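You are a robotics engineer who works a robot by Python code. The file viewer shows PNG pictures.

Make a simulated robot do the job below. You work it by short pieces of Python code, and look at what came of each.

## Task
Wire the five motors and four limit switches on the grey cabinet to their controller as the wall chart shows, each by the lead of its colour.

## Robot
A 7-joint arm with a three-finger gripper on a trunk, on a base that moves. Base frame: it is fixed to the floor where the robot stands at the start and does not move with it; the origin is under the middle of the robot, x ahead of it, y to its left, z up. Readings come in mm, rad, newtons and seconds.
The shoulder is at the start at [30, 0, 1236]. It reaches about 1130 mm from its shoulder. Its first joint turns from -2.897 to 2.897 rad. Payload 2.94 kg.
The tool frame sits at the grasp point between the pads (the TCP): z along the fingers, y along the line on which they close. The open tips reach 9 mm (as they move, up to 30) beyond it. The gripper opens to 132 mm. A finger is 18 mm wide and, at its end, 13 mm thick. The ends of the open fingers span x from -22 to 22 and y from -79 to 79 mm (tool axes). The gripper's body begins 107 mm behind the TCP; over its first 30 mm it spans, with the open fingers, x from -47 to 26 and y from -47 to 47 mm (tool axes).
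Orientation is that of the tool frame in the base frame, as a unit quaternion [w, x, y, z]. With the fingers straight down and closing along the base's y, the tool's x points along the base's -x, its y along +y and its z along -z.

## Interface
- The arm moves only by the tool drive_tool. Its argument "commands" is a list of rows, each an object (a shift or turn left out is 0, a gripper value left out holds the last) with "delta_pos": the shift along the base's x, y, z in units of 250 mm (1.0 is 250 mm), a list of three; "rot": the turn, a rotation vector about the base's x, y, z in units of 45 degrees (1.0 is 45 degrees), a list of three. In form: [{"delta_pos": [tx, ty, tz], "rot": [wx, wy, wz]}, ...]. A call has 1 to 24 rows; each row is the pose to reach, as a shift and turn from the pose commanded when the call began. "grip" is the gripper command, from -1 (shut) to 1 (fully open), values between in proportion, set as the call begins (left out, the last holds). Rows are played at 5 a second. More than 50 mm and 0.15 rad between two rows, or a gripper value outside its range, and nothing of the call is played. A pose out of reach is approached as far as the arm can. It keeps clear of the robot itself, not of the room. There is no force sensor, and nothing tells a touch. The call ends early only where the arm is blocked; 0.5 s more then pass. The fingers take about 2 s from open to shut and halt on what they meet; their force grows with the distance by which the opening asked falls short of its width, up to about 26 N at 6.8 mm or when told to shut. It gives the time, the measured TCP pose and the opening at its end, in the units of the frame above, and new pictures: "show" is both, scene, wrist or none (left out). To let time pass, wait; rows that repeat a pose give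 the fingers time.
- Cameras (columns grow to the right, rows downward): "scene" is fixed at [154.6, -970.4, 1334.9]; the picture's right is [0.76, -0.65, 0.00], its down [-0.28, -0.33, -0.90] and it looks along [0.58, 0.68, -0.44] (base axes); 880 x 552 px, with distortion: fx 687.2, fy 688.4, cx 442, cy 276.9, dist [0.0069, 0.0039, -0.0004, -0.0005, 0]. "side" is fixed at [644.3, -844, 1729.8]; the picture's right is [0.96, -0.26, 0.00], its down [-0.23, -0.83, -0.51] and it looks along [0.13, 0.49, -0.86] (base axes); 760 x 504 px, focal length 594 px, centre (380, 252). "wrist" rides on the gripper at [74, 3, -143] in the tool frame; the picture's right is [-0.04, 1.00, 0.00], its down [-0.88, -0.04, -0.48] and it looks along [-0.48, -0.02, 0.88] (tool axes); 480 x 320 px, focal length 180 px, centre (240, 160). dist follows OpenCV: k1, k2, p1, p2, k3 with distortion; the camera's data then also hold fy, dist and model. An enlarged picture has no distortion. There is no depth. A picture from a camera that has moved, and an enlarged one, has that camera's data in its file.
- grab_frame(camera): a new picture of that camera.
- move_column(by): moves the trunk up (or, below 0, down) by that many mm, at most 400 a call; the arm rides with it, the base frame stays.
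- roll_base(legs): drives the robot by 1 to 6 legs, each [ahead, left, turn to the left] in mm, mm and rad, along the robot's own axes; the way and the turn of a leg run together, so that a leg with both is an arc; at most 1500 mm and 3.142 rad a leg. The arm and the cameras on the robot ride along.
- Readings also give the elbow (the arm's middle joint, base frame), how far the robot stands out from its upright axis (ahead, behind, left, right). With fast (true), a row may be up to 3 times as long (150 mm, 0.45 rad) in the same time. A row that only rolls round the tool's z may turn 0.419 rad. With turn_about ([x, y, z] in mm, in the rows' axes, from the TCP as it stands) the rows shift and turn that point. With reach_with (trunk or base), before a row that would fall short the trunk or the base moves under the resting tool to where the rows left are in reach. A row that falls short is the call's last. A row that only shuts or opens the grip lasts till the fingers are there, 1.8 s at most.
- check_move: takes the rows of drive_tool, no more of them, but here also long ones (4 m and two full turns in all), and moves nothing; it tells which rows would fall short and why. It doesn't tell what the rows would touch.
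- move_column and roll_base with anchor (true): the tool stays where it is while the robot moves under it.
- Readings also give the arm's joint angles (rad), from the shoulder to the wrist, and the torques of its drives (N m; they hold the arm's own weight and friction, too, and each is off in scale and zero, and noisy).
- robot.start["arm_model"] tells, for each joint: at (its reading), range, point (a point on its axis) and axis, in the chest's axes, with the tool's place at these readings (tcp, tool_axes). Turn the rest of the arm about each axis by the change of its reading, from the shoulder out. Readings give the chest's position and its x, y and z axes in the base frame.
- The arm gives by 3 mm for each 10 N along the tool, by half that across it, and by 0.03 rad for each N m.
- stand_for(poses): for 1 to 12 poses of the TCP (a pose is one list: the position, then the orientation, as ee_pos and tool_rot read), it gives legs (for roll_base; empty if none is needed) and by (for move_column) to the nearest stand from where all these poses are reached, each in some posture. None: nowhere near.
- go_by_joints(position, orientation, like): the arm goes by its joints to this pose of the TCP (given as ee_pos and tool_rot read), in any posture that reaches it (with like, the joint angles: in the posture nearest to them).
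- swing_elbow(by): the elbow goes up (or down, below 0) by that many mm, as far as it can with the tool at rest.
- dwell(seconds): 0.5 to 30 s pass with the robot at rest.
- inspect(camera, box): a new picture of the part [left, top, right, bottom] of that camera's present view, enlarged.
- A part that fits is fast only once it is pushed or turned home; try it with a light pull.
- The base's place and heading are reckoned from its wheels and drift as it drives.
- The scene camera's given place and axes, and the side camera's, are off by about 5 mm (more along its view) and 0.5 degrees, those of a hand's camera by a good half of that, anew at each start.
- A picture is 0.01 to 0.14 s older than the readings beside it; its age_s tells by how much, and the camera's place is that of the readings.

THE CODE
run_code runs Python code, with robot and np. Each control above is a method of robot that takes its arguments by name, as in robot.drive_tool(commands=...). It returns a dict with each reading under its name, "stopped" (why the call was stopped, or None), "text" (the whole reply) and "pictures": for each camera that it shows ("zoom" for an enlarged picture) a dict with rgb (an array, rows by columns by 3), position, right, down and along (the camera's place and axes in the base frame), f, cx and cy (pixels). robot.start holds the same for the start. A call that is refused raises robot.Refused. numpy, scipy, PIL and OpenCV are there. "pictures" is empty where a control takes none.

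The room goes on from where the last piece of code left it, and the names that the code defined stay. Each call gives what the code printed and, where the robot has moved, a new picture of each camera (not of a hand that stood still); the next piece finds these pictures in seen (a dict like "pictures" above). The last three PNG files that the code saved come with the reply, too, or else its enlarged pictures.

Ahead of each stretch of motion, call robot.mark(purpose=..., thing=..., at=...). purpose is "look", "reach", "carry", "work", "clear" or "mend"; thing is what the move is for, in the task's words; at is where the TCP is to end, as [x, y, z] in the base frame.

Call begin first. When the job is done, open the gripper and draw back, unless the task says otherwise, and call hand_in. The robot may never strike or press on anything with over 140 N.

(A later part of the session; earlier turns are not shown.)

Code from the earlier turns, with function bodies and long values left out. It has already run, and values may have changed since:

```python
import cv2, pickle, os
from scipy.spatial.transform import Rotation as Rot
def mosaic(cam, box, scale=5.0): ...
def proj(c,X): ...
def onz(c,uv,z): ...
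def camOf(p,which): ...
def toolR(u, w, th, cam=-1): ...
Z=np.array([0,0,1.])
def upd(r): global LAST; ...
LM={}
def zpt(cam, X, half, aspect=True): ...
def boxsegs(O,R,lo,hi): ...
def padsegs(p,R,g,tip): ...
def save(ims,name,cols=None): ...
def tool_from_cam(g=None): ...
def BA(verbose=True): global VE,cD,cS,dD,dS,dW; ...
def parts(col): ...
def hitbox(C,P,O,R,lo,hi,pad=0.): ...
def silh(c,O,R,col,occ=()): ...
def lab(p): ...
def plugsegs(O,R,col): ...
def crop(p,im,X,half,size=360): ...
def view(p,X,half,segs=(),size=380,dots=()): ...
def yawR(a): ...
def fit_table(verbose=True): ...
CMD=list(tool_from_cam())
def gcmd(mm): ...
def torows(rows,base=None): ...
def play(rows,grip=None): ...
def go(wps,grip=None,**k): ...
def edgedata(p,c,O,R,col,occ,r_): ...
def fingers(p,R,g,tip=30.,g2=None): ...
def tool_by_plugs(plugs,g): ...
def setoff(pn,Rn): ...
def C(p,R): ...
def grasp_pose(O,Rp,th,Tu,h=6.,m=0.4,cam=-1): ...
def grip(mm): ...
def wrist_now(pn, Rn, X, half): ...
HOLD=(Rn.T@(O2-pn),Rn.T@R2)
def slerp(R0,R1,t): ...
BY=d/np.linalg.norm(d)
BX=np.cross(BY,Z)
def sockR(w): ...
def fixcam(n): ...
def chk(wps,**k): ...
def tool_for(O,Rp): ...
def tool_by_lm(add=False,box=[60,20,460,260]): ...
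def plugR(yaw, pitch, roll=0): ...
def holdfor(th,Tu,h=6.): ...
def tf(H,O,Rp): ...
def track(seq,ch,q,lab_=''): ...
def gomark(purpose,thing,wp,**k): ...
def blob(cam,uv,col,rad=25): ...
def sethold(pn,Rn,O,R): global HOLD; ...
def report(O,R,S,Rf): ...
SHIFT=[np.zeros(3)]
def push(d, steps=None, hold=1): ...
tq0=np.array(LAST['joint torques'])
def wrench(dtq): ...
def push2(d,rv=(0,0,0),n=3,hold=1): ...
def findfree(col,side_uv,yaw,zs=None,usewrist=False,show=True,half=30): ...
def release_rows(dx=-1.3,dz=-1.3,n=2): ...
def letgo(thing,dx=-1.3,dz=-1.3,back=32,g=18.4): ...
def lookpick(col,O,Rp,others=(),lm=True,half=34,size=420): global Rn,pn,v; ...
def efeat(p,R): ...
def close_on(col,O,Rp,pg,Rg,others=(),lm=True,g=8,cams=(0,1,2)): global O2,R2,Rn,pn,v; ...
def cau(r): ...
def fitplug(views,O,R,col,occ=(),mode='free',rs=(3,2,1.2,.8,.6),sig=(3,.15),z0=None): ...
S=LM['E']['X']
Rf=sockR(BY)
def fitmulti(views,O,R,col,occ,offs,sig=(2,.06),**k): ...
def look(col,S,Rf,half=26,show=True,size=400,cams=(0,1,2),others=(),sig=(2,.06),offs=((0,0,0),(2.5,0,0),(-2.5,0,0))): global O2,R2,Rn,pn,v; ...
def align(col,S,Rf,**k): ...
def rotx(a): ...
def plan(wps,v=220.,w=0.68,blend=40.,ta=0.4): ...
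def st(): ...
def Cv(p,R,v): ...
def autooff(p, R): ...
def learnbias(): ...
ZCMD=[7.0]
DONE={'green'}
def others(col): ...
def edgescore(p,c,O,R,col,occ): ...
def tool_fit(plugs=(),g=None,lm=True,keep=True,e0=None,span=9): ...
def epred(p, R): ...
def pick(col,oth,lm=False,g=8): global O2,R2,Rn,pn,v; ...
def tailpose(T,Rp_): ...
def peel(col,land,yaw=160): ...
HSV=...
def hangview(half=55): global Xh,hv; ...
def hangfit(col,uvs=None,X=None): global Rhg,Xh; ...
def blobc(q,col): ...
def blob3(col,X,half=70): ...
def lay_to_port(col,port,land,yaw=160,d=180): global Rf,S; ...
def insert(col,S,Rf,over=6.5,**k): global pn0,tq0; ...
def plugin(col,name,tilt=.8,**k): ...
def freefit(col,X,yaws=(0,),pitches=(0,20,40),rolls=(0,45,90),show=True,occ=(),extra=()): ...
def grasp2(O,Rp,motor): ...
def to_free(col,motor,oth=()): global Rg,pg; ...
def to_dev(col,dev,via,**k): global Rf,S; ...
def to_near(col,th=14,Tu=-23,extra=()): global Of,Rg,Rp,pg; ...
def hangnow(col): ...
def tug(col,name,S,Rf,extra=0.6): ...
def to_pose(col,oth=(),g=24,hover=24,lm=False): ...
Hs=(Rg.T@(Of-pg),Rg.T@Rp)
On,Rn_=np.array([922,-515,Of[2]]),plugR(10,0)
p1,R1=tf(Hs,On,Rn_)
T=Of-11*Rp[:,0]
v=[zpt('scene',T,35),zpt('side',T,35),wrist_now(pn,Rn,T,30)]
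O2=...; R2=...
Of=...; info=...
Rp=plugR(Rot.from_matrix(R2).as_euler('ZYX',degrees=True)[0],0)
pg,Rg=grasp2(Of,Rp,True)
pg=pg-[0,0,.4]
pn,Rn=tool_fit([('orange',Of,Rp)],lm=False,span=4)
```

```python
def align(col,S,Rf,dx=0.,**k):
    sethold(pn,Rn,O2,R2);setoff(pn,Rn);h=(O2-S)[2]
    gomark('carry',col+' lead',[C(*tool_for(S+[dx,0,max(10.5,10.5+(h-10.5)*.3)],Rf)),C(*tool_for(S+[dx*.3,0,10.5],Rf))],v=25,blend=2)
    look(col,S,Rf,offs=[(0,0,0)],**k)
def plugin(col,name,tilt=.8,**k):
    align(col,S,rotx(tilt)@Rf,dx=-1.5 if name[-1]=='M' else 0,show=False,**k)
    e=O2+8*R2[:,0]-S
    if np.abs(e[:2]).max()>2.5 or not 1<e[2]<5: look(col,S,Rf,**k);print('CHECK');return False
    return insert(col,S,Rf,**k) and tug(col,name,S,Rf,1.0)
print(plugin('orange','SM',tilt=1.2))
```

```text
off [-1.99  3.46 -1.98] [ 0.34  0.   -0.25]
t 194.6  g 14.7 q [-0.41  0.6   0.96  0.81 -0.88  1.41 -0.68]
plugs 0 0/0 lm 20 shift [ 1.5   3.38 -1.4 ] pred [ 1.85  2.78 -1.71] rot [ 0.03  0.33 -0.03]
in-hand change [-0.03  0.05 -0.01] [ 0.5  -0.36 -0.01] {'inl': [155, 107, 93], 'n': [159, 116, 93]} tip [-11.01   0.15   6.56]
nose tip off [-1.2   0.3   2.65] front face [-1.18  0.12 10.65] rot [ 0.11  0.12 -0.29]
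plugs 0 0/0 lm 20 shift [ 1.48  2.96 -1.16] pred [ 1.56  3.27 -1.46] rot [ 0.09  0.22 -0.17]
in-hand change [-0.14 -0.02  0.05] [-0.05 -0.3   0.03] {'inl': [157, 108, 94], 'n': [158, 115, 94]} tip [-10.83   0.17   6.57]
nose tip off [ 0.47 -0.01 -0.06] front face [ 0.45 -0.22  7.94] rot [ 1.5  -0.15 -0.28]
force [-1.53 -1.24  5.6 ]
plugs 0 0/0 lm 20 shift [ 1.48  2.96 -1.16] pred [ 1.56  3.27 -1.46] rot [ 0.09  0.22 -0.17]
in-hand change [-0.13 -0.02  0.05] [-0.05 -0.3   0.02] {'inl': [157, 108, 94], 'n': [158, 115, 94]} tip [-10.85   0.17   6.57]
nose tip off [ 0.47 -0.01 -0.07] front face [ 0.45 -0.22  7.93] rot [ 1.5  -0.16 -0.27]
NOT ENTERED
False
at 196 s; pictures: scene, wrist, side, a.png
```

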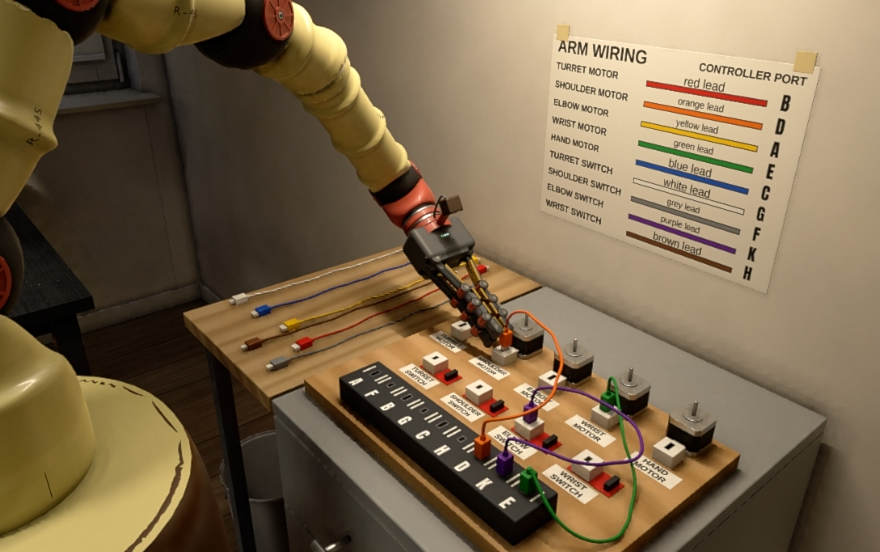

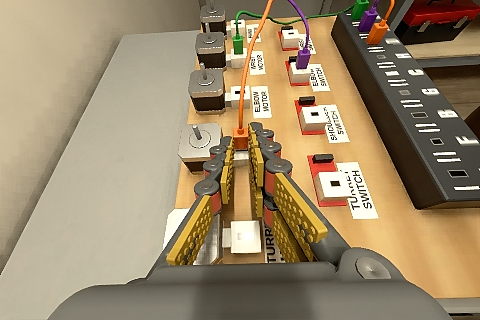

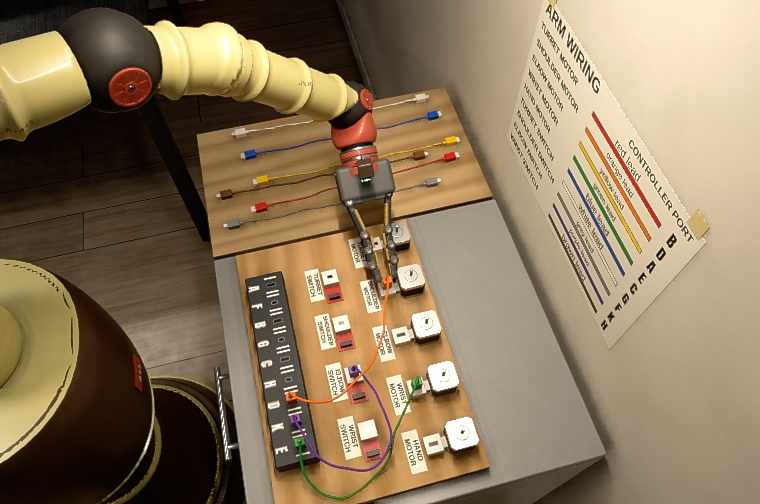

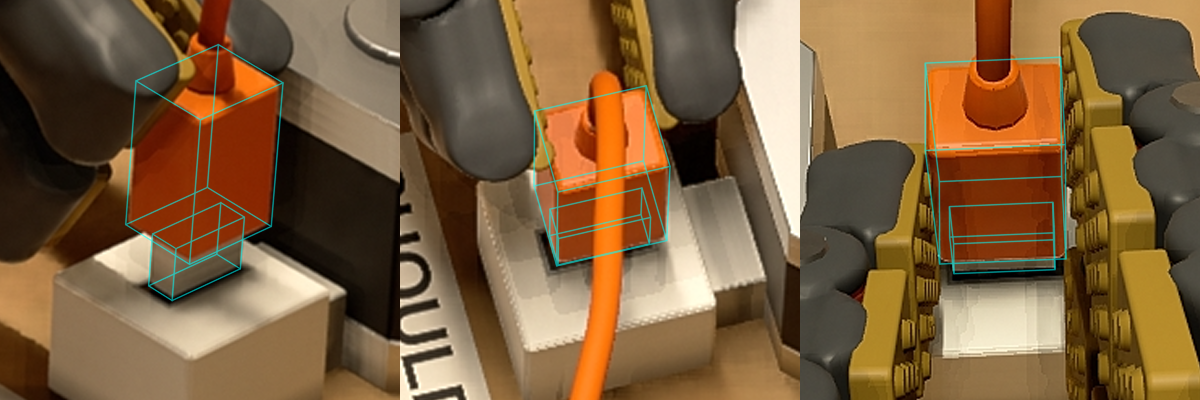

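```python
def finish(col,name,S,Rf,pre,over=6.5,**k):
    # pre: how far the aim already lies below the socket's top
    tilt=Rot.from_matrix(R2@Rf.T).as_rotvec()@BX*57.3;h=(O2-S)[2];pz=pn[2];lag=pre-(8-h)
    push2([0,float(np.clip(-.6+.35*tilt,-1.5,.5)),-(8-pre+over)],(0.9,0,0),n=4,hold=1)
    look(col,S,Rf,offs=[(0,0,0),(-1.5,0,0)],**k);print('force',wrench(np.array(LAST['joint torques'])-tq0))
    ZCMD[0]=lag+(8-pre+over)+(pn[2]-pz)
    return (O2-S)[2]<.35 and tug(col,name,S,Rf,1.0)
def retry(col,name,**k):
    e=O2+8*R2[:,0]-S;l=np.array([-e[0],-e[1],0])*1.4;p0,R0=CMD
    robot.mark(purpose='mend',thing=col+' lead',at=[float(a) for a in pn-[0,0,8]])
    play([(p0+l*.5+[0,0,3],R0),(p0+l+[0,0,3.3],R0),(p0+l+[0,0,1.5],R0),(p0+l,R0)])
    look(col,S,Rf,offs=[(0,0,0)],**k);e2=O2+8*R2[:,0]-S;print('force',wrench(np.array(LAST['joint torques'])-tq0))
    if e2[2]>-.8: print('NOT ENTERED');return False
    robot.mark(purpose='work',thing=col+' lead',at=[float(a) for a in pn-[0,0,6]])
    return finish(col,name,S,Rf,3.5,**k)
print(retry('orange','SM'))
```

```text
plugs 0 0/0 lm 19 shift [ 2.47  2.52 -1.71] pred [ 1.56  3.27 -1.46] rot [-0.    0.15 -0.2 ]
in-hand change [-0.01 -0.03  0.1 ] [ 0.01 -0.39 -0.01] {'inl': [126, 106, 70], 'n': [144, 116, 70]} tip [-10.96   0.18   6.54]
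nose tip off [ 0.    0.07 -0.9 ] front face [-0.03 -0.14  7.09] rot [ 1.5  -0.22 -0.35]
force [-2.15  0.7   6.38]
plugs 0 0/0 lm 18 shift [ 1.42  3.13 -2.26] pred [ 1.55  3.29 -1.45] rot [ 0.03  0.14 -0.06]
in-hand change [-0.12 -0.08 -0.19] [-0.31  0.57 -0.19] {'inl': [111, 107, 68], 'n': [111, 117, 68]} tip [-10.96   0.15   6.64]
nose tip off [-0.45  0.11 -7.35] front face [-0.53  0.06  0.65] rot [ 0.36 -0.58 -0.11]
force [-7.41  1.1  19.6 ]
False
at 198 s; pictures: scene, wrist, side, a.png
```

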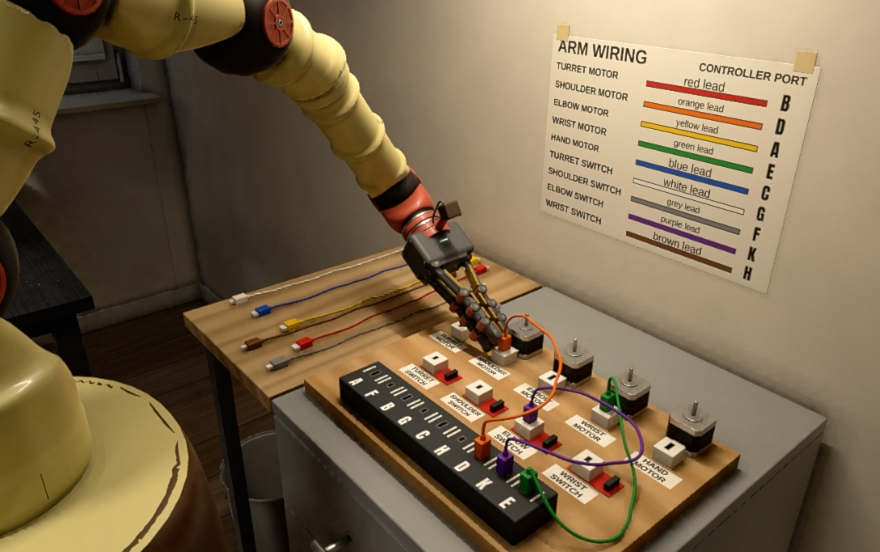

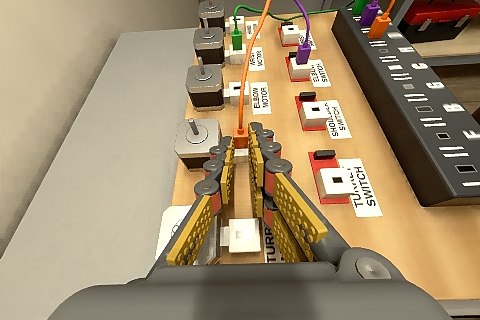

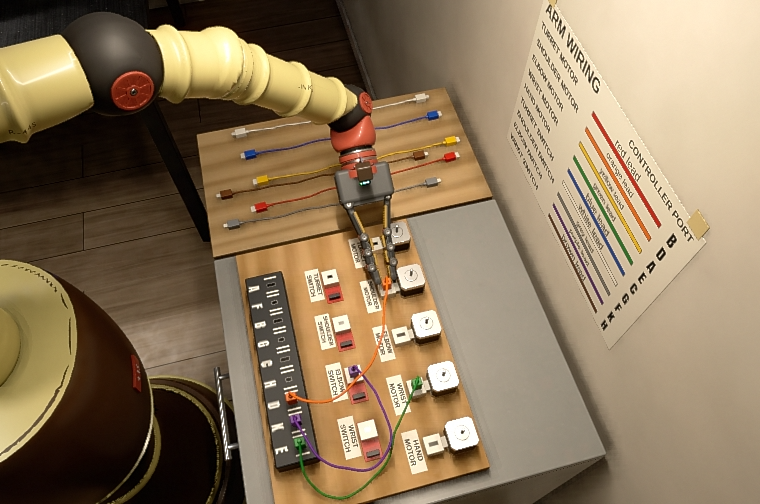

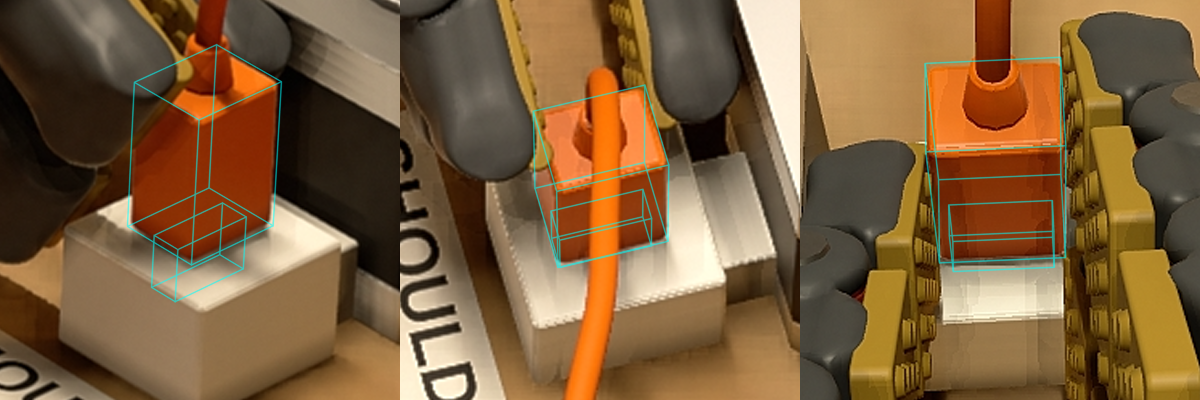

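```python
def more(col,name,d=3.,dx=-.6,**k):
    pz=pn[2];robot.mark(purpose='work',thing=col+' lead',at=[float(a) for a in pn-[0,0,1]])
    push2([dx,0,-d],(0.3,0,0),n=2,hold=1)
    look(col,S,Rf,offs=[(0,0,0)],**k);print('force',wrench(np.array(LAST['joint torques'])-tq0));ZCMD[0]+=d+pn[2]-pz
    return (O2-S)[2]<.3 and tug(col,name,S,Rf,0.5)
print(more('orange','SM'))
```

```text
plugs 0 0/0 lm 19 shift [ 2.67  3.17 -2.3 ] pred [ 1.55  3.29 -1.45] rot [-0.02  0.16 -0.14]
in-hand change [-0.24 -0.18 -0.56] [-0.94  1.75 -0.37] {'inl': [111, 108, 73], 'n': [112, 117, 73]} tip [-10.99   0.14   6.79]
nose tip off [-0.39  0.1  -8.29] front face [-0.49  0.16 -0.29] rot [-0.45 -0.73  0.28]
force [-4.72 -0.6  20.97]
plugs 0 0/0 lm 19 shift [ 1.57  3.25 -2.53] pred [ 1.55  3.29 -1.45] rot [-0.01  0.21 -0.1 ]
in-hand change [-0.22 -0.16 -0.58] [-0.93  1.84 -0.25] {'inl': [111, 107, 75], 'n': [112, 117, 75]} tip [-11.01   0.15   6.8 ]
nose tip off [-0.44  0.07 -8.3 ] front face [-0.49  0.16 -0.3 ] rot [-0.65 -0.34  0.4 ]
pull [0.65 1.58 2.58]
True
at 199 s; pictures: scene, wrist, side, a.png
```

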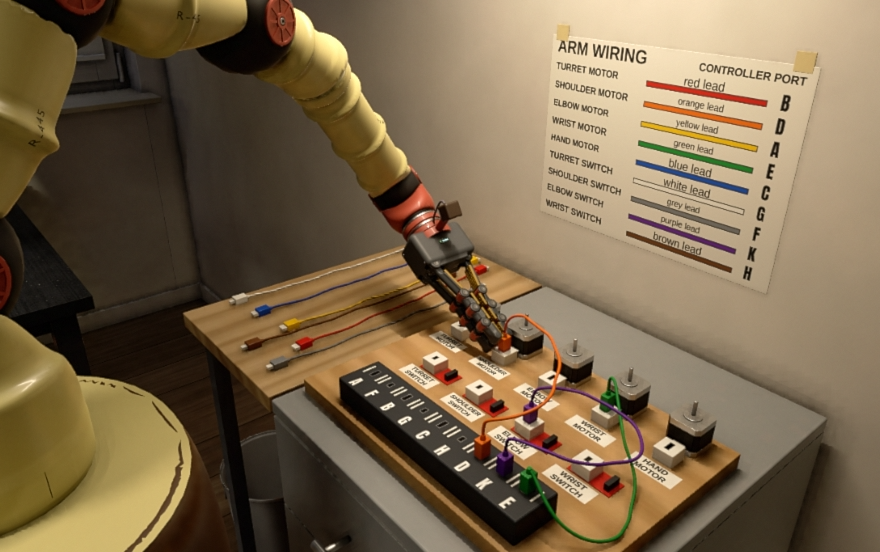

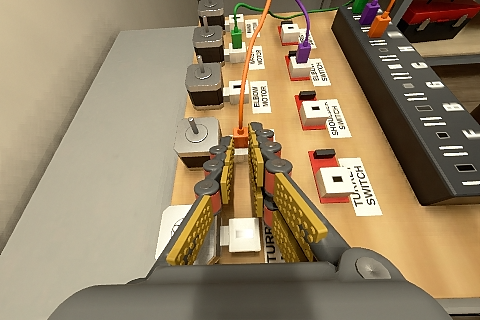

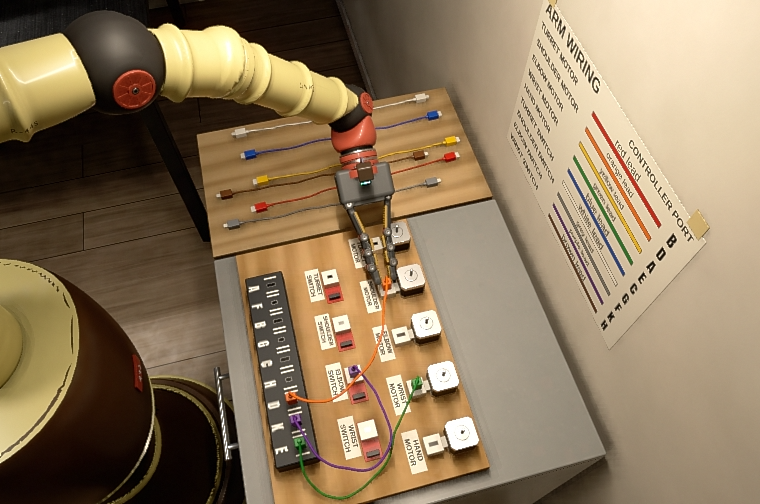

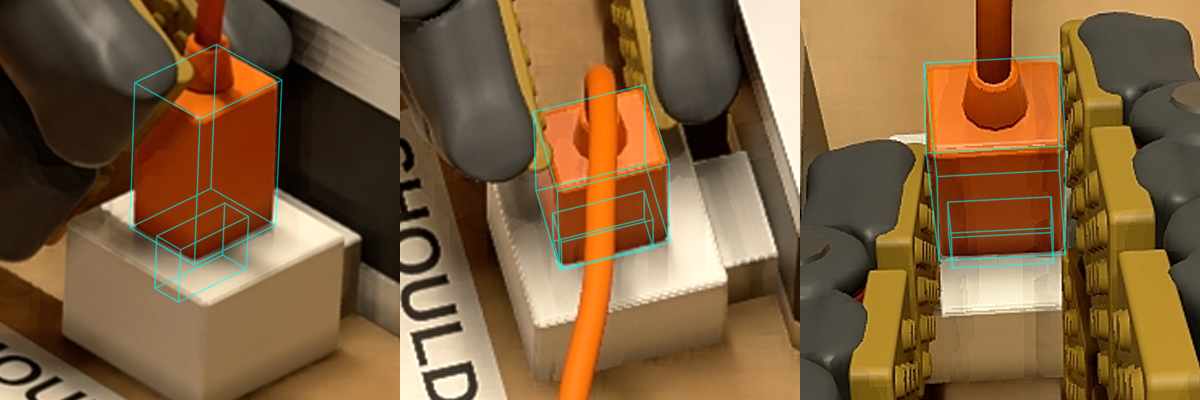

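```python
DONE.add('orange')
letgo('orange lead',dx=-1.0,dz=0,g=18.4);to_near('brown',th=15.5)
```

```text
t 205.6  g 22.7 q [-0.58  0.22  0.98  1.29  0.2   0.89 -2.68]
plugs 6 966/1077 lm 0 shift [ 3.42  3.12 -2.6 ] pred [ 3.36  3.86 -2.14] rot [0.02 0.05 0.08]
err (u,v,z) [1.19 1.99 1.55]
at 206 s; pictures: scene, wrist, side, a.png
```

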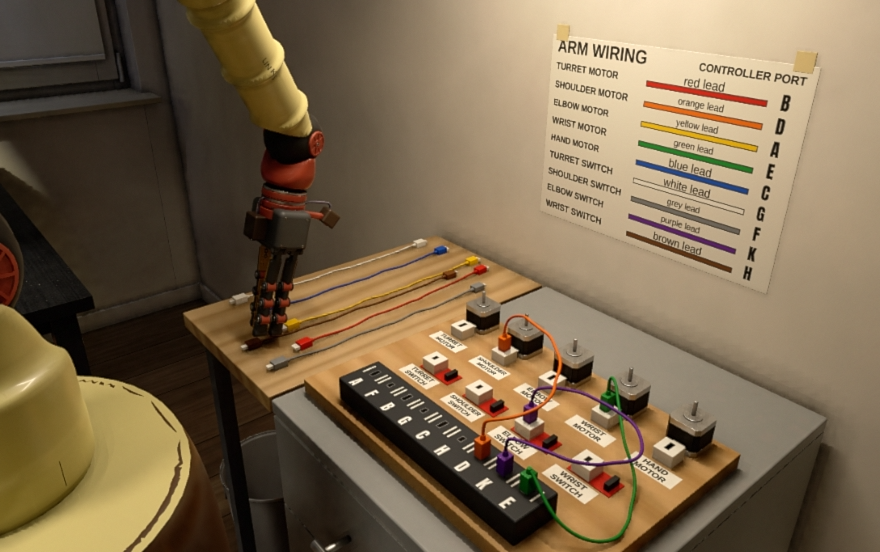

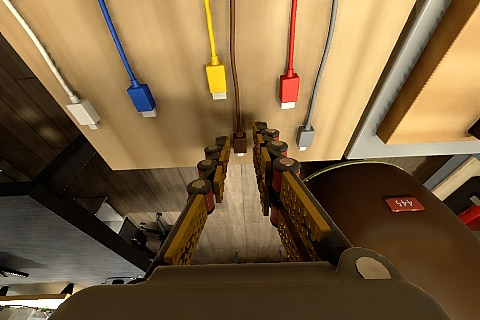

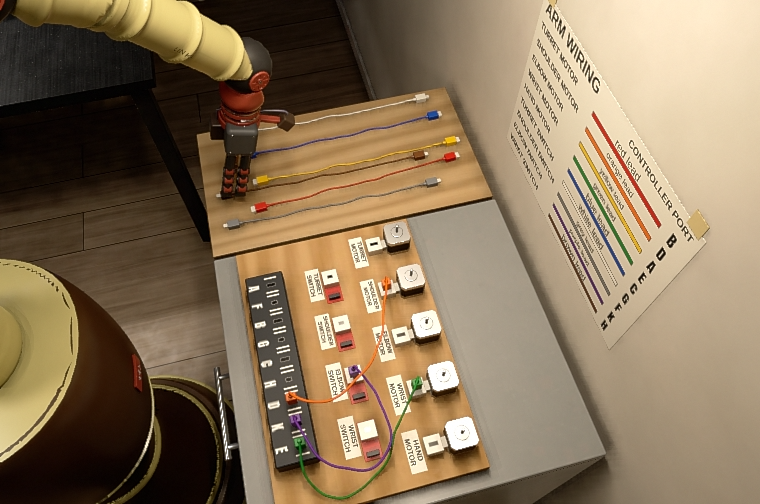

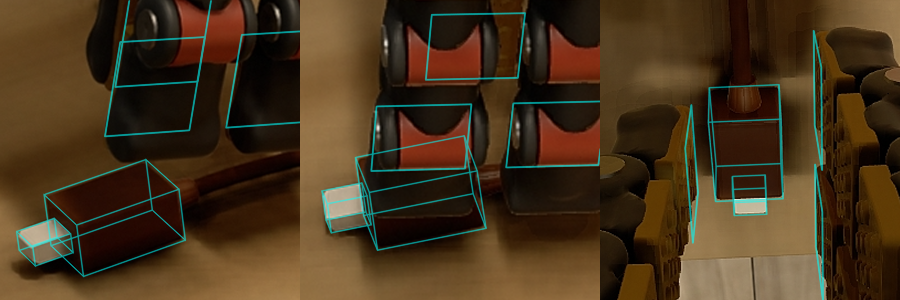

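```python
if pick('brown',others('brown')): peel('brown',(962,-400),yaw=168)
```

```text
off [-0.97  3.18 -0.99] [-0.01  0.47 -0.11]
t 207.1  g 22.7 q [-0.59  0.24  1.    1.28  0.2   0.84 -2.67]
plugs 6 954/1072 lm 0 shift [ 2.62  1.51 -1.95] pred [ 3.42  3.12 -2.6 ] rot [0.08 0.08 0.09]
err (u,v,z) [ 0.43 -0.98  1.57]
off [-1.38  4.17  0.58] [-0.12  0.15 -0.28]
width 15.5
plugs 5 801/903 lm 0 shift [ 3.69  3.81 -2.54] pred [ 2.62  1.51 -1.95] rot [0.05 0.07 0.05]
plug moved [-0.03  0.62  0.  ] [ 0.57  0.6  -0.89] {'inl': [132], 'n': [168]}
tip in plug frame [-23.12  -0.12   0.52]
off [-1.23  3.54  1.46] [-0.49  0.19 -0.06]
t 212.5  g 15.5 q [-0.5   0.35  0.48  0.82 -0.36  1.12 -2.34]
t 215.7  g 15.5 q [-0.06  0.23  0.51  0.98 -0.16  0.94 -2.82]
at 216 s; pictures: scene, wrist, side, a.png
```

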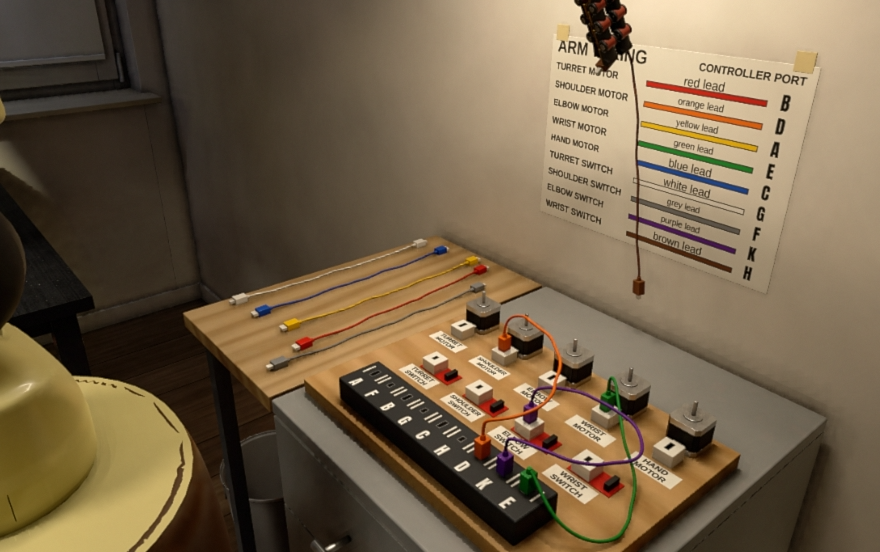

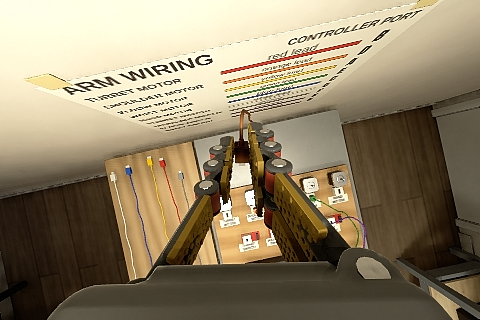

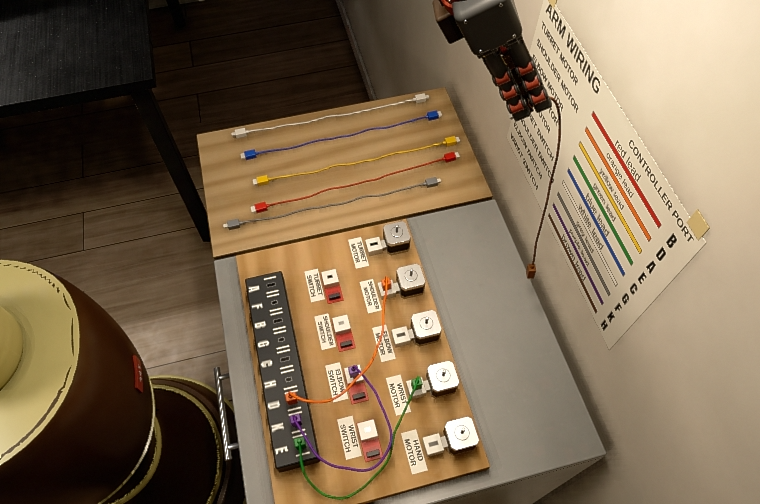

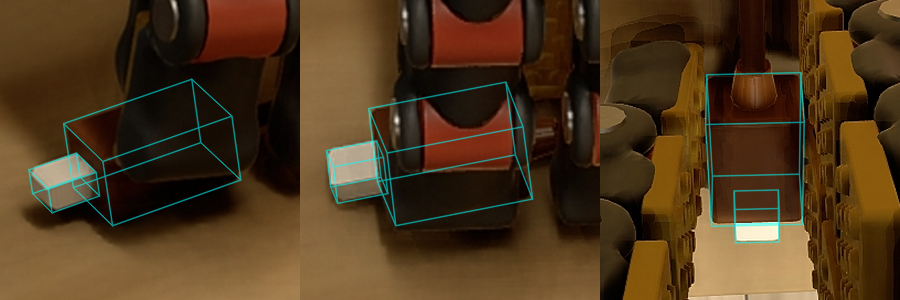

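```python
hangnow('brown')
```

```text
blob [1006.68 -424.89  859.26] 0.4
score 0.75 front [1004.95 -424.37  848.93] u [ 0.01 -0.01 -1.  ] flat-face azimuth [(0.75, 169), (0.72, 169), (0.72, 169), (0.72, 169), (0.62, 64)]
offset from held tail [  45.64  -23.1  -357.36]
at 220 s; pictures: a.png
```

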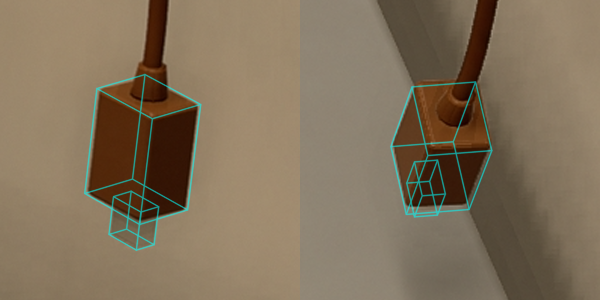

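```python
hangnow('brown')
lay_to_port('brown','H',(1000,-402),yaw=168,d=183)
```

```text
blob [1006.16 -422.76  859.08] 0.1
score 0.92 front [1005.31 -423.34  848.32] u [-0.03 -0.04 -1.  ] flat-face azimuth [(0.92, 167), (0.92, 167), (0.92, 167), (0.92, 167), (0.61, 62)]
offset from held tail [  46.01  -22.06 -357.97]
t 226.5  g 15.5 q [-0.39  0.12  1.39  1.22 -1.08  1.47 -0.4 ]
plugs 0 0/0 lm 9 shift [-0.88  3.82 -3.46] pred [-0.26  4.22 -3.01] rot [ 0.07  0.02 -0.13]
in-hand change [-0.27 -0.37  0.73] [-2.37 -2.27 -0.08] {'inl': [112, 94, 111], 'n': [126, 114, 136]} tip [-22.85   0.2    0.7 ]
nose tip off [ 0.09 -1.13 16.88] front face [ 0.09 -1.49 24.88] rot [ 2.57 -0.02  2.42]
at 227 s; pictures: scene, wrist, side, a.png
```

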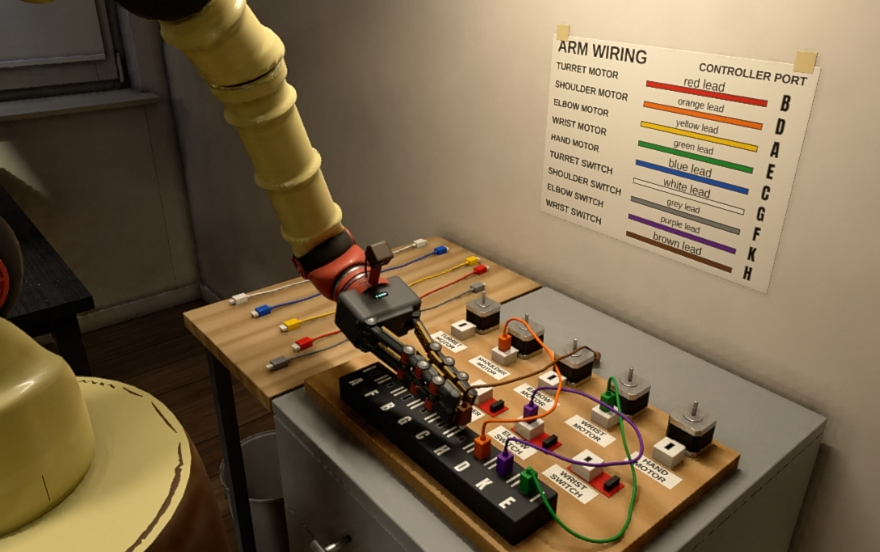

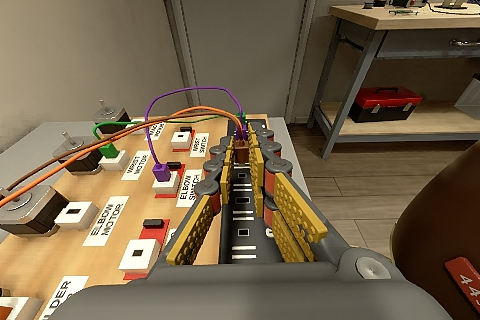

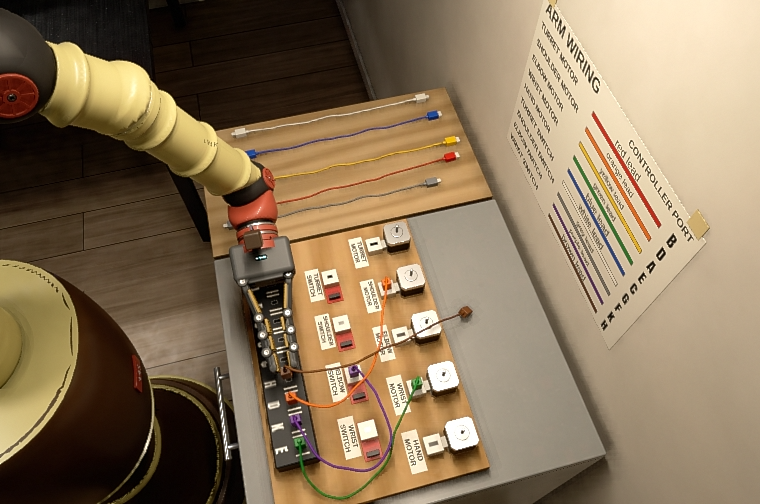

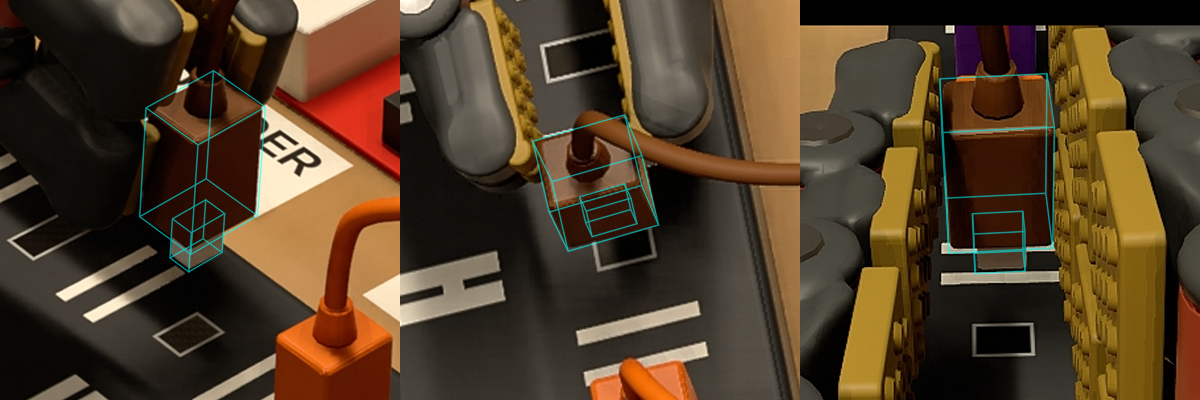

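```python
def sethold(pn,Rn,O,R):
    global HOLD
    Rt=Rn.T@R;vv=Rt[:,1];tg=np.array([0,np.sign(vv[1]),0.]);Q=Rot.from_rotvec(np.cross(vv,tg)*.65).as_matrix()
    tipn=Rn.T@(O+4*R[:,0]-pn);Rt=Q@Rt;HOLD=(tipn-4*Rt[:,0],Rt)
ok=plugin('brown','H',tilt=1.2);print(ok)
Xq=onz(fixcam('side'),(465,312),788);Of,Rp=freefit('brown',Xq,yaws=(15,),pitches=(20,35,50),rolls=(0,90))
```

```text
off [-3.73  3.08 -2.91] [0.3  0.11 0.05]
t 228.6  g 15.5 q [-0.39  0.18  1.39  1.17 -1.07  1.49 -0.37]
plugs 0 0/0 lm 12 shift [ 0.21  2.82 -3.03] pred [-0.7   3.94 -3.38] rot [ 0.01  0.15 -0.09]
in-hand change [ 0.23  0.26 -0.43] [ 0.14  0.78 -0.49] {'inl': [116, 106, 118], 'n': [129, 117, 142]} tip [-23.08   0.12   0.81]
nose tip off [-0.15  0.91  2.74] front face [-0.23  0.84 10.74] rot [-0.7  -0.51 -0.51]
plugs 0 0/0 lm 12 shift [-0.8   3.12 -3.11] pred [-0.01  3.13 -3.11] rot [ 0.17  0.07 -0.23]
in-hand change [-0.01  0.06 -0.04] [ 0.05  0.31 -0.7 ] {'inl': [98, 110, 64], 'n': [107, 118, 130]} tip [-23.08   0.06   0.72]
nose tip off [-0.43 -0.16 -1.78] front face [-0.52 -0.11  6.22] rot [-0.35 -0.65 -0.98]
force [-0.19 -2.14  5.02]
plugs 0 0/0 lm 12 shift [ 0.78  3.   -1.75] pred [ 0.01  3.16 -3.11] rot [-0.07  0.2  -0.1 ]
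in-hand change [-1.05  0.06 -0.2 ] [-1.11  1.01 -0.65] {'inl': [58, 78, 53], 'n': [100, 116, 128]} tip [-22.04   0.07   0.62]
nose tip off [-0.08 -0.39 -7.9 ] front face [-0.19 -0.25  0.09] rot [-1.02 -0.8   0.29]
force [-0.4   2.43 18.53] hand moved [ -0.1   -0.61 -11.96]
plugs 0 0/0 lm 12 shift [ 0.    4.51 -2.65] pred [-0.    3.17 -3.12] rot [ 0.13  0.11 -0.13]
in-hand change [-1.02  0.14 -0.41] [ 0.26  1.46 -0.49] {'inl': [56, 80, 55], 'n': [100, 117, 119]} tip [-22.09   0.07   0.65]
nose tip off [-0.11 -0.52 -7.93] front face [-0.15 -0.36  0.07] rot [-1.14 -0.31 -1.06]
pull [ 0.06 -0.28 -1.22]
True
0.5 [ 905.62 -467.31  780.03] [26.71 29.36  0.18] {'inl': [48, 112], 'n': [160, 160]}
0.5 [ 905.62 -467.3   780.02] [26.75 29.34  0.32] {'inl': [48, 112], 'n': [160, 160]}
0.45 [ 905.28 -467.71  781.31] [26.44 31.35  0.22] {'inl': [20, 124], 'n': [160, 158]}
lowest corner 774.2
at 232 s; pictures: scene, wrist, side, a.png, b.png
```

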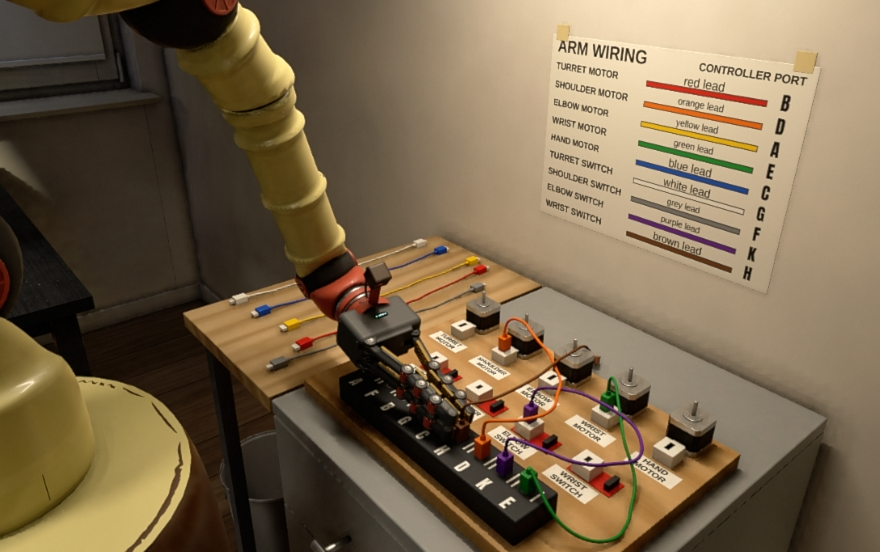

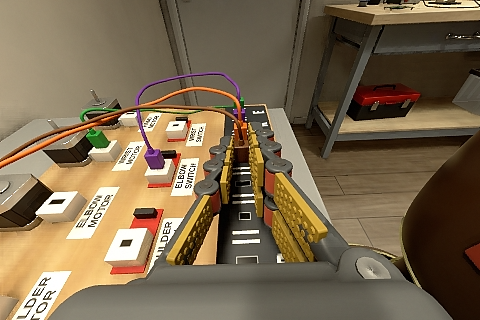

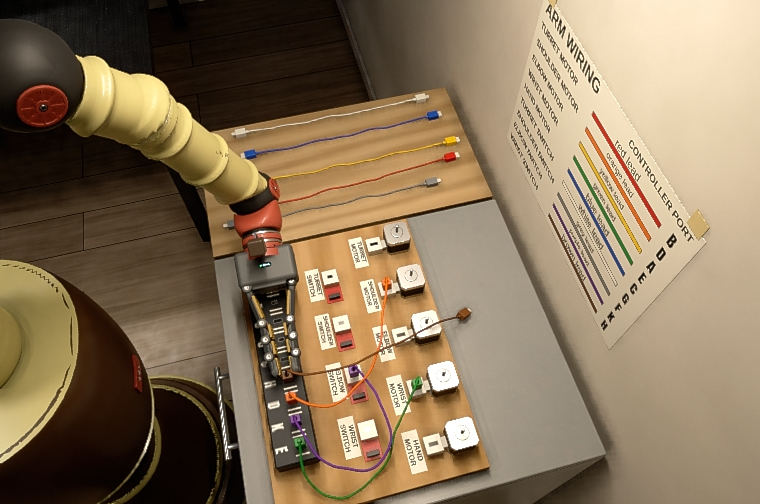

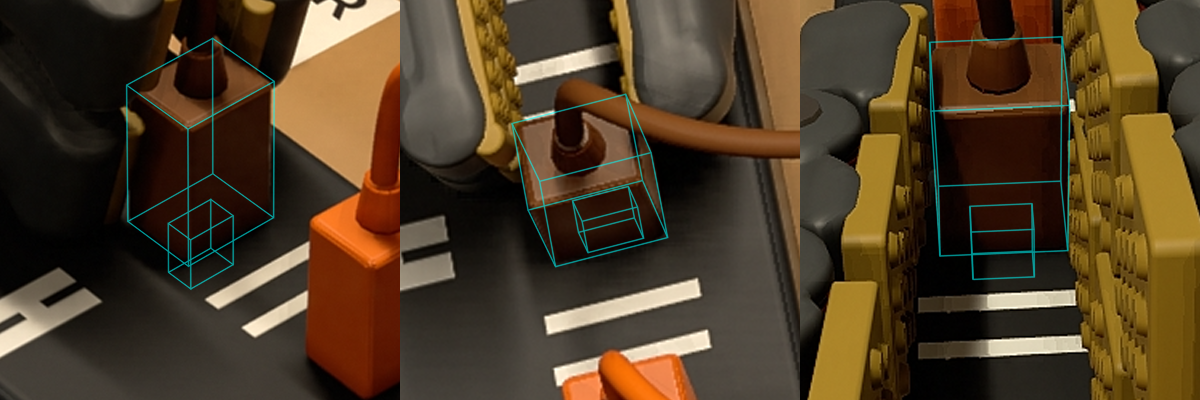

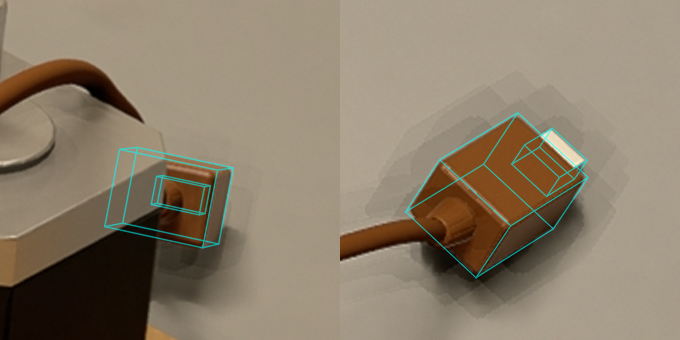

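```python
RB=np.array([BX,BY,Z]).T
def obstacles():
    o=[]
    for n in('TM','SM','EM','WM','HM'):
        c=LM[n]['X']+BX*42.3;o+=[(c,(-21.2,-21.2,-18),(21.2,21.2,22)),(c,(-3,-3,0),(3,3,43))]
    c=LM['EM']['X'];o.append((c,(-250,-232,-42),(74.5,243,-18)));return o
def handpts(p,R,g):
    P=[]
    for Ob,Rb,lo,hi in fingers(p,R,g)+[(p,R,(-47,-47,-137),(26,47,-107)),(p,R,(50,-22,-175),(100,28,-122))]:
        ax=[np.linspace(lo[k],hi[k],max(2,int((hi[k]-lo[k])/4)+1)) for k in range(3)];P.append(np.array(np.meshgrid(*ax)).reshape(3,-1).T)
    return p+np.vstack(P)@R.T
def clearance(p,R,g=24):
    P=handpts(p,R,g);d=1e9
    for c,lo,hi in obstacles():
        q=(P-c)@RB;e=np.maximum(np.array(lo)-q,q-np.array(hi));d=min(d,(np.linalg.norm(np.maximum(e,0),axis=1)+np.minimum(e.max(1),0)).min())
    return d
def grasp2(O,Rp,motor,th=None):
    u,w=Rp[:,0],Rp[:,2];pt=np.degrees(np.arcsin(-u[2]));th=th or min(45 if motor else 50,32+.75*max(pt,0))
    while True:
        Tu=-11.4-((th-32)/13*4 if motor else 0)
        R=toolR(u,w,th);Tw=12.5+(Tu+1.2)*np.tan(np.radians(th));Tw=max(Tw,2 if motor else 0) if pt>5 else -9
        while min((O+Tu*u+Tw*w+R@np.array(c))[2] for c in((22,7.5,0),(22,14,-1),(9,-7.5,0),(9,-14,-1)))<774.4: Tw+=.05
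        p=O+Tu*u+Tw*w-R[:,2]*30;cl=clearance(p,R)
        if cl>4 or th<34: break
        th-=2
    print('pitch',round(pt),'theta',round(th),'T',round(Tu,1),round(Tw,1),'clearance',round(cl,1));return p,R
pg,Rg=grasp2(Of,Rp,False)
if clearance(pg,Rg)>3:
    letgo('brown lead',dx=0,dz=0,g=20);to_pose('brown')
```

```text
pitch 29 theta 48 T -11.4 1.2 clearance 5.1
t 239.6  g 23.7 q [ 0.17  0.33  1.11  0.83  0.34  0.62 -0.88]
plugs 1 143/144 lm 0 shift [-0.19 -0.49 -2.59] pred [ 1.2   1.37 -2.41] rot [-0.01  0.02  0.  ]
err (u,v,w) [-3.37 -1.09 -2.2 ]
at 240 s; pictures: scene, wrist, side, a.png
```

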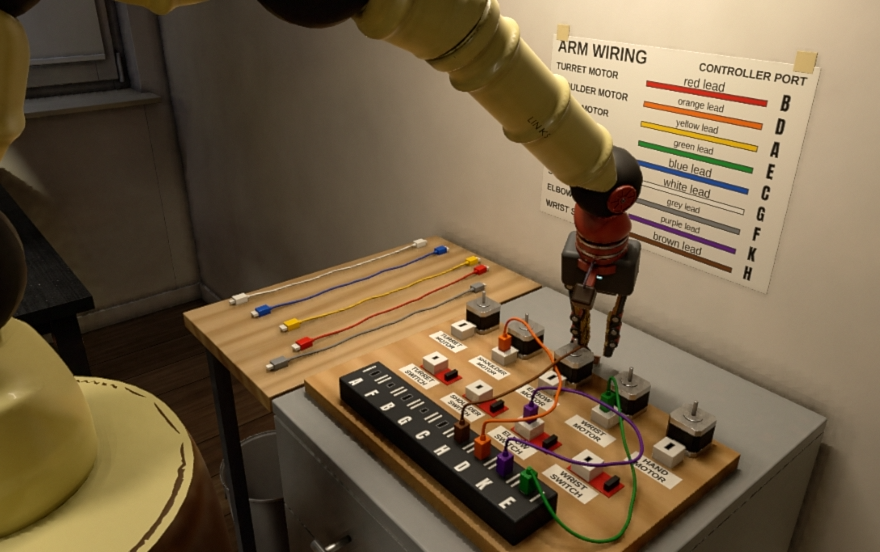

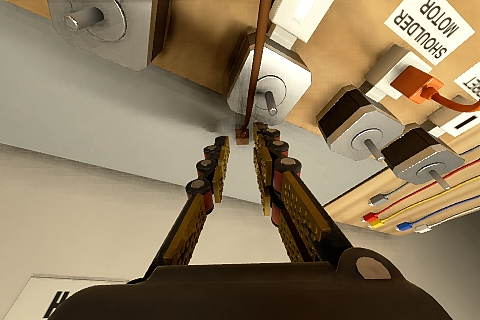

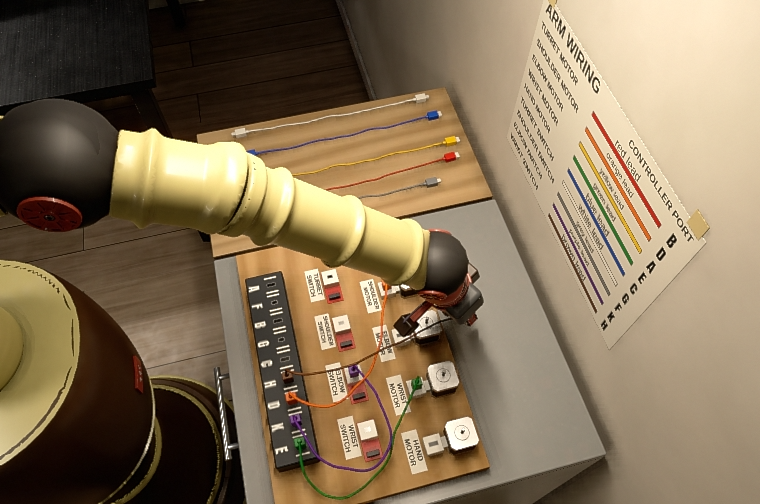

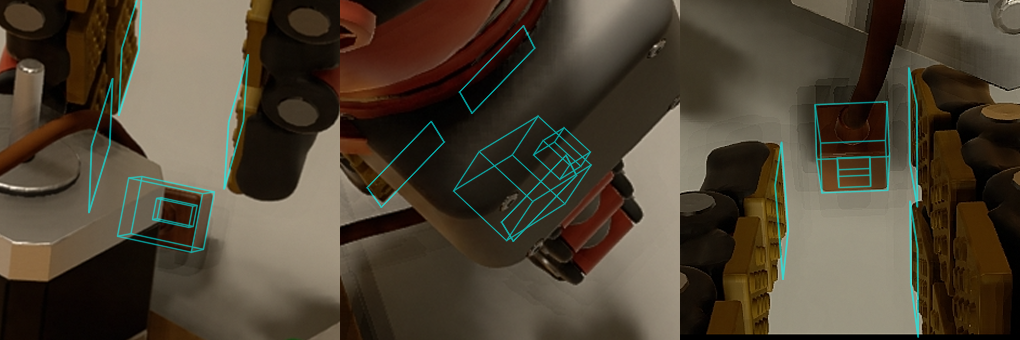

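```python
def boardviews():
    a=mosaic('scene',[380,270,760,552],3);b=mosaic('side',[240,220,520,504],3);a['cam']=camOf(a,'scene');b['cam']=camOf(b,'side');return a,b
def cmask(q,col):
    h,s,v_=cv2.split(cv2.cvtColor(cv2.GaussianBlur(q['rgb'],(0,0),.7),cv2.COLOR_RGB2HSV));return HSV[col](h,s,v_).astype(np.uint8)
def trace(col,a_,b_,views,n=19):
    # points where both cameras see the colour, then the shortest way through them from plug to plug
    from scipy.spatial import cKDTree
    from scipy.sparse.csgraph import dijkstra
    from scipy.sparse import coo_matrix
    A,B=views;mB=cmask(B,col);dA=cv2.distanceTransform(1-cmask(A,col),cv2.DIST_L2,5);ys,xs=np.nonzero(mB[::2,::2]);pts=[]
    d=np.c_[(xs*2+.5-B['cam']['cx'])/B['cam']['f'],(ys*2+.5-B['cam']['cy'])/B['cam']['f'],np.ones(len(xs))]@B['cam']['R']
    for z_ in np.arange(776,1000,2.):
        P=B['cam']['C']+d*((z_-B['cam']['C'][2])/d[:,2])[:,None];uv=proj(A['cam'],P).astype(int);H,W=dA.shape
        ok=(uv[:,0]>=0)&(uv[:,0]<W)&(uv[:,1]>=0)&(uv[:,1]<H);ok[ok]=dA[uv[ok,1],uv[ok,0]]<1;pts.append(P[ok])
    P=np.unique(np.round(np.vstack(pts)/3),axis=0)*3;P=np.vstack([LM[a_]['X']+[0,0,29],LM[b_]['X']+[0,0,29],P])
    T=cKDTree(P);pr=T.query_pairs(22,output_type='ndarray');w=np.linalg.norm(P[pr[:,0]]-P[pr[:,1]],axis=1)**2
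    D,pd=dijkstra(coo_matrix((w,(pr[:,0],pr[:,1])),shape=(len(P),)*2),directed=False,indices=0,return_predecessors=True)
    if not np.isfinite(D[1]): print(col,'no path');return None
    i=1;path=[]
    while i>=0: path.append(P[i]);i=pd[i]
    path=np.array(path[::-1]);s=np.r_[0,np.cumsum(np.linalg.norm(np.diff(path,axis=0),axis=1))]
    out=np.array([np.interp(np.linspace(0,s[-1],n),s,path[:,k]) for k in range(3)]).T;print(col,' '.join('(%d,%d,%d)'%tuple(p) for p in out));return out
BV=boardviews()
for c_,a_,b_ in(('purple','K','ES'),('green','E','WM')): trace(c_,a_,b_,BV,13)
print(LM['WS']['X'],LM['HM']['X'])
```

```text
purple (583,-588,860) (585,-605,879) (594,-633,879) (608,-659,879) (631,-678,876) (656,-687,870) (686,-684,867) (706,-661,867) (711,-633,872) (708,-603,873) (702,-573,873) (693,-547,868) (685,-533,845)
green (582,-622,860) (582,-645,845) (579,-666,828) (592,-685,813) (614,-702,807) (641,-705,804) (668,-696,804) (692,-681,804) (708,-662,813) (722,-642,827) (738,-623,837) (756,-602,846) (774,-580,845)
[ 683.46 -623.98  816.06] [ 772.86 -671.24  816.06]
at 240 s; pictures: 1896_zoom.png, 1897_zoom.png, 1898_zoom.png
```

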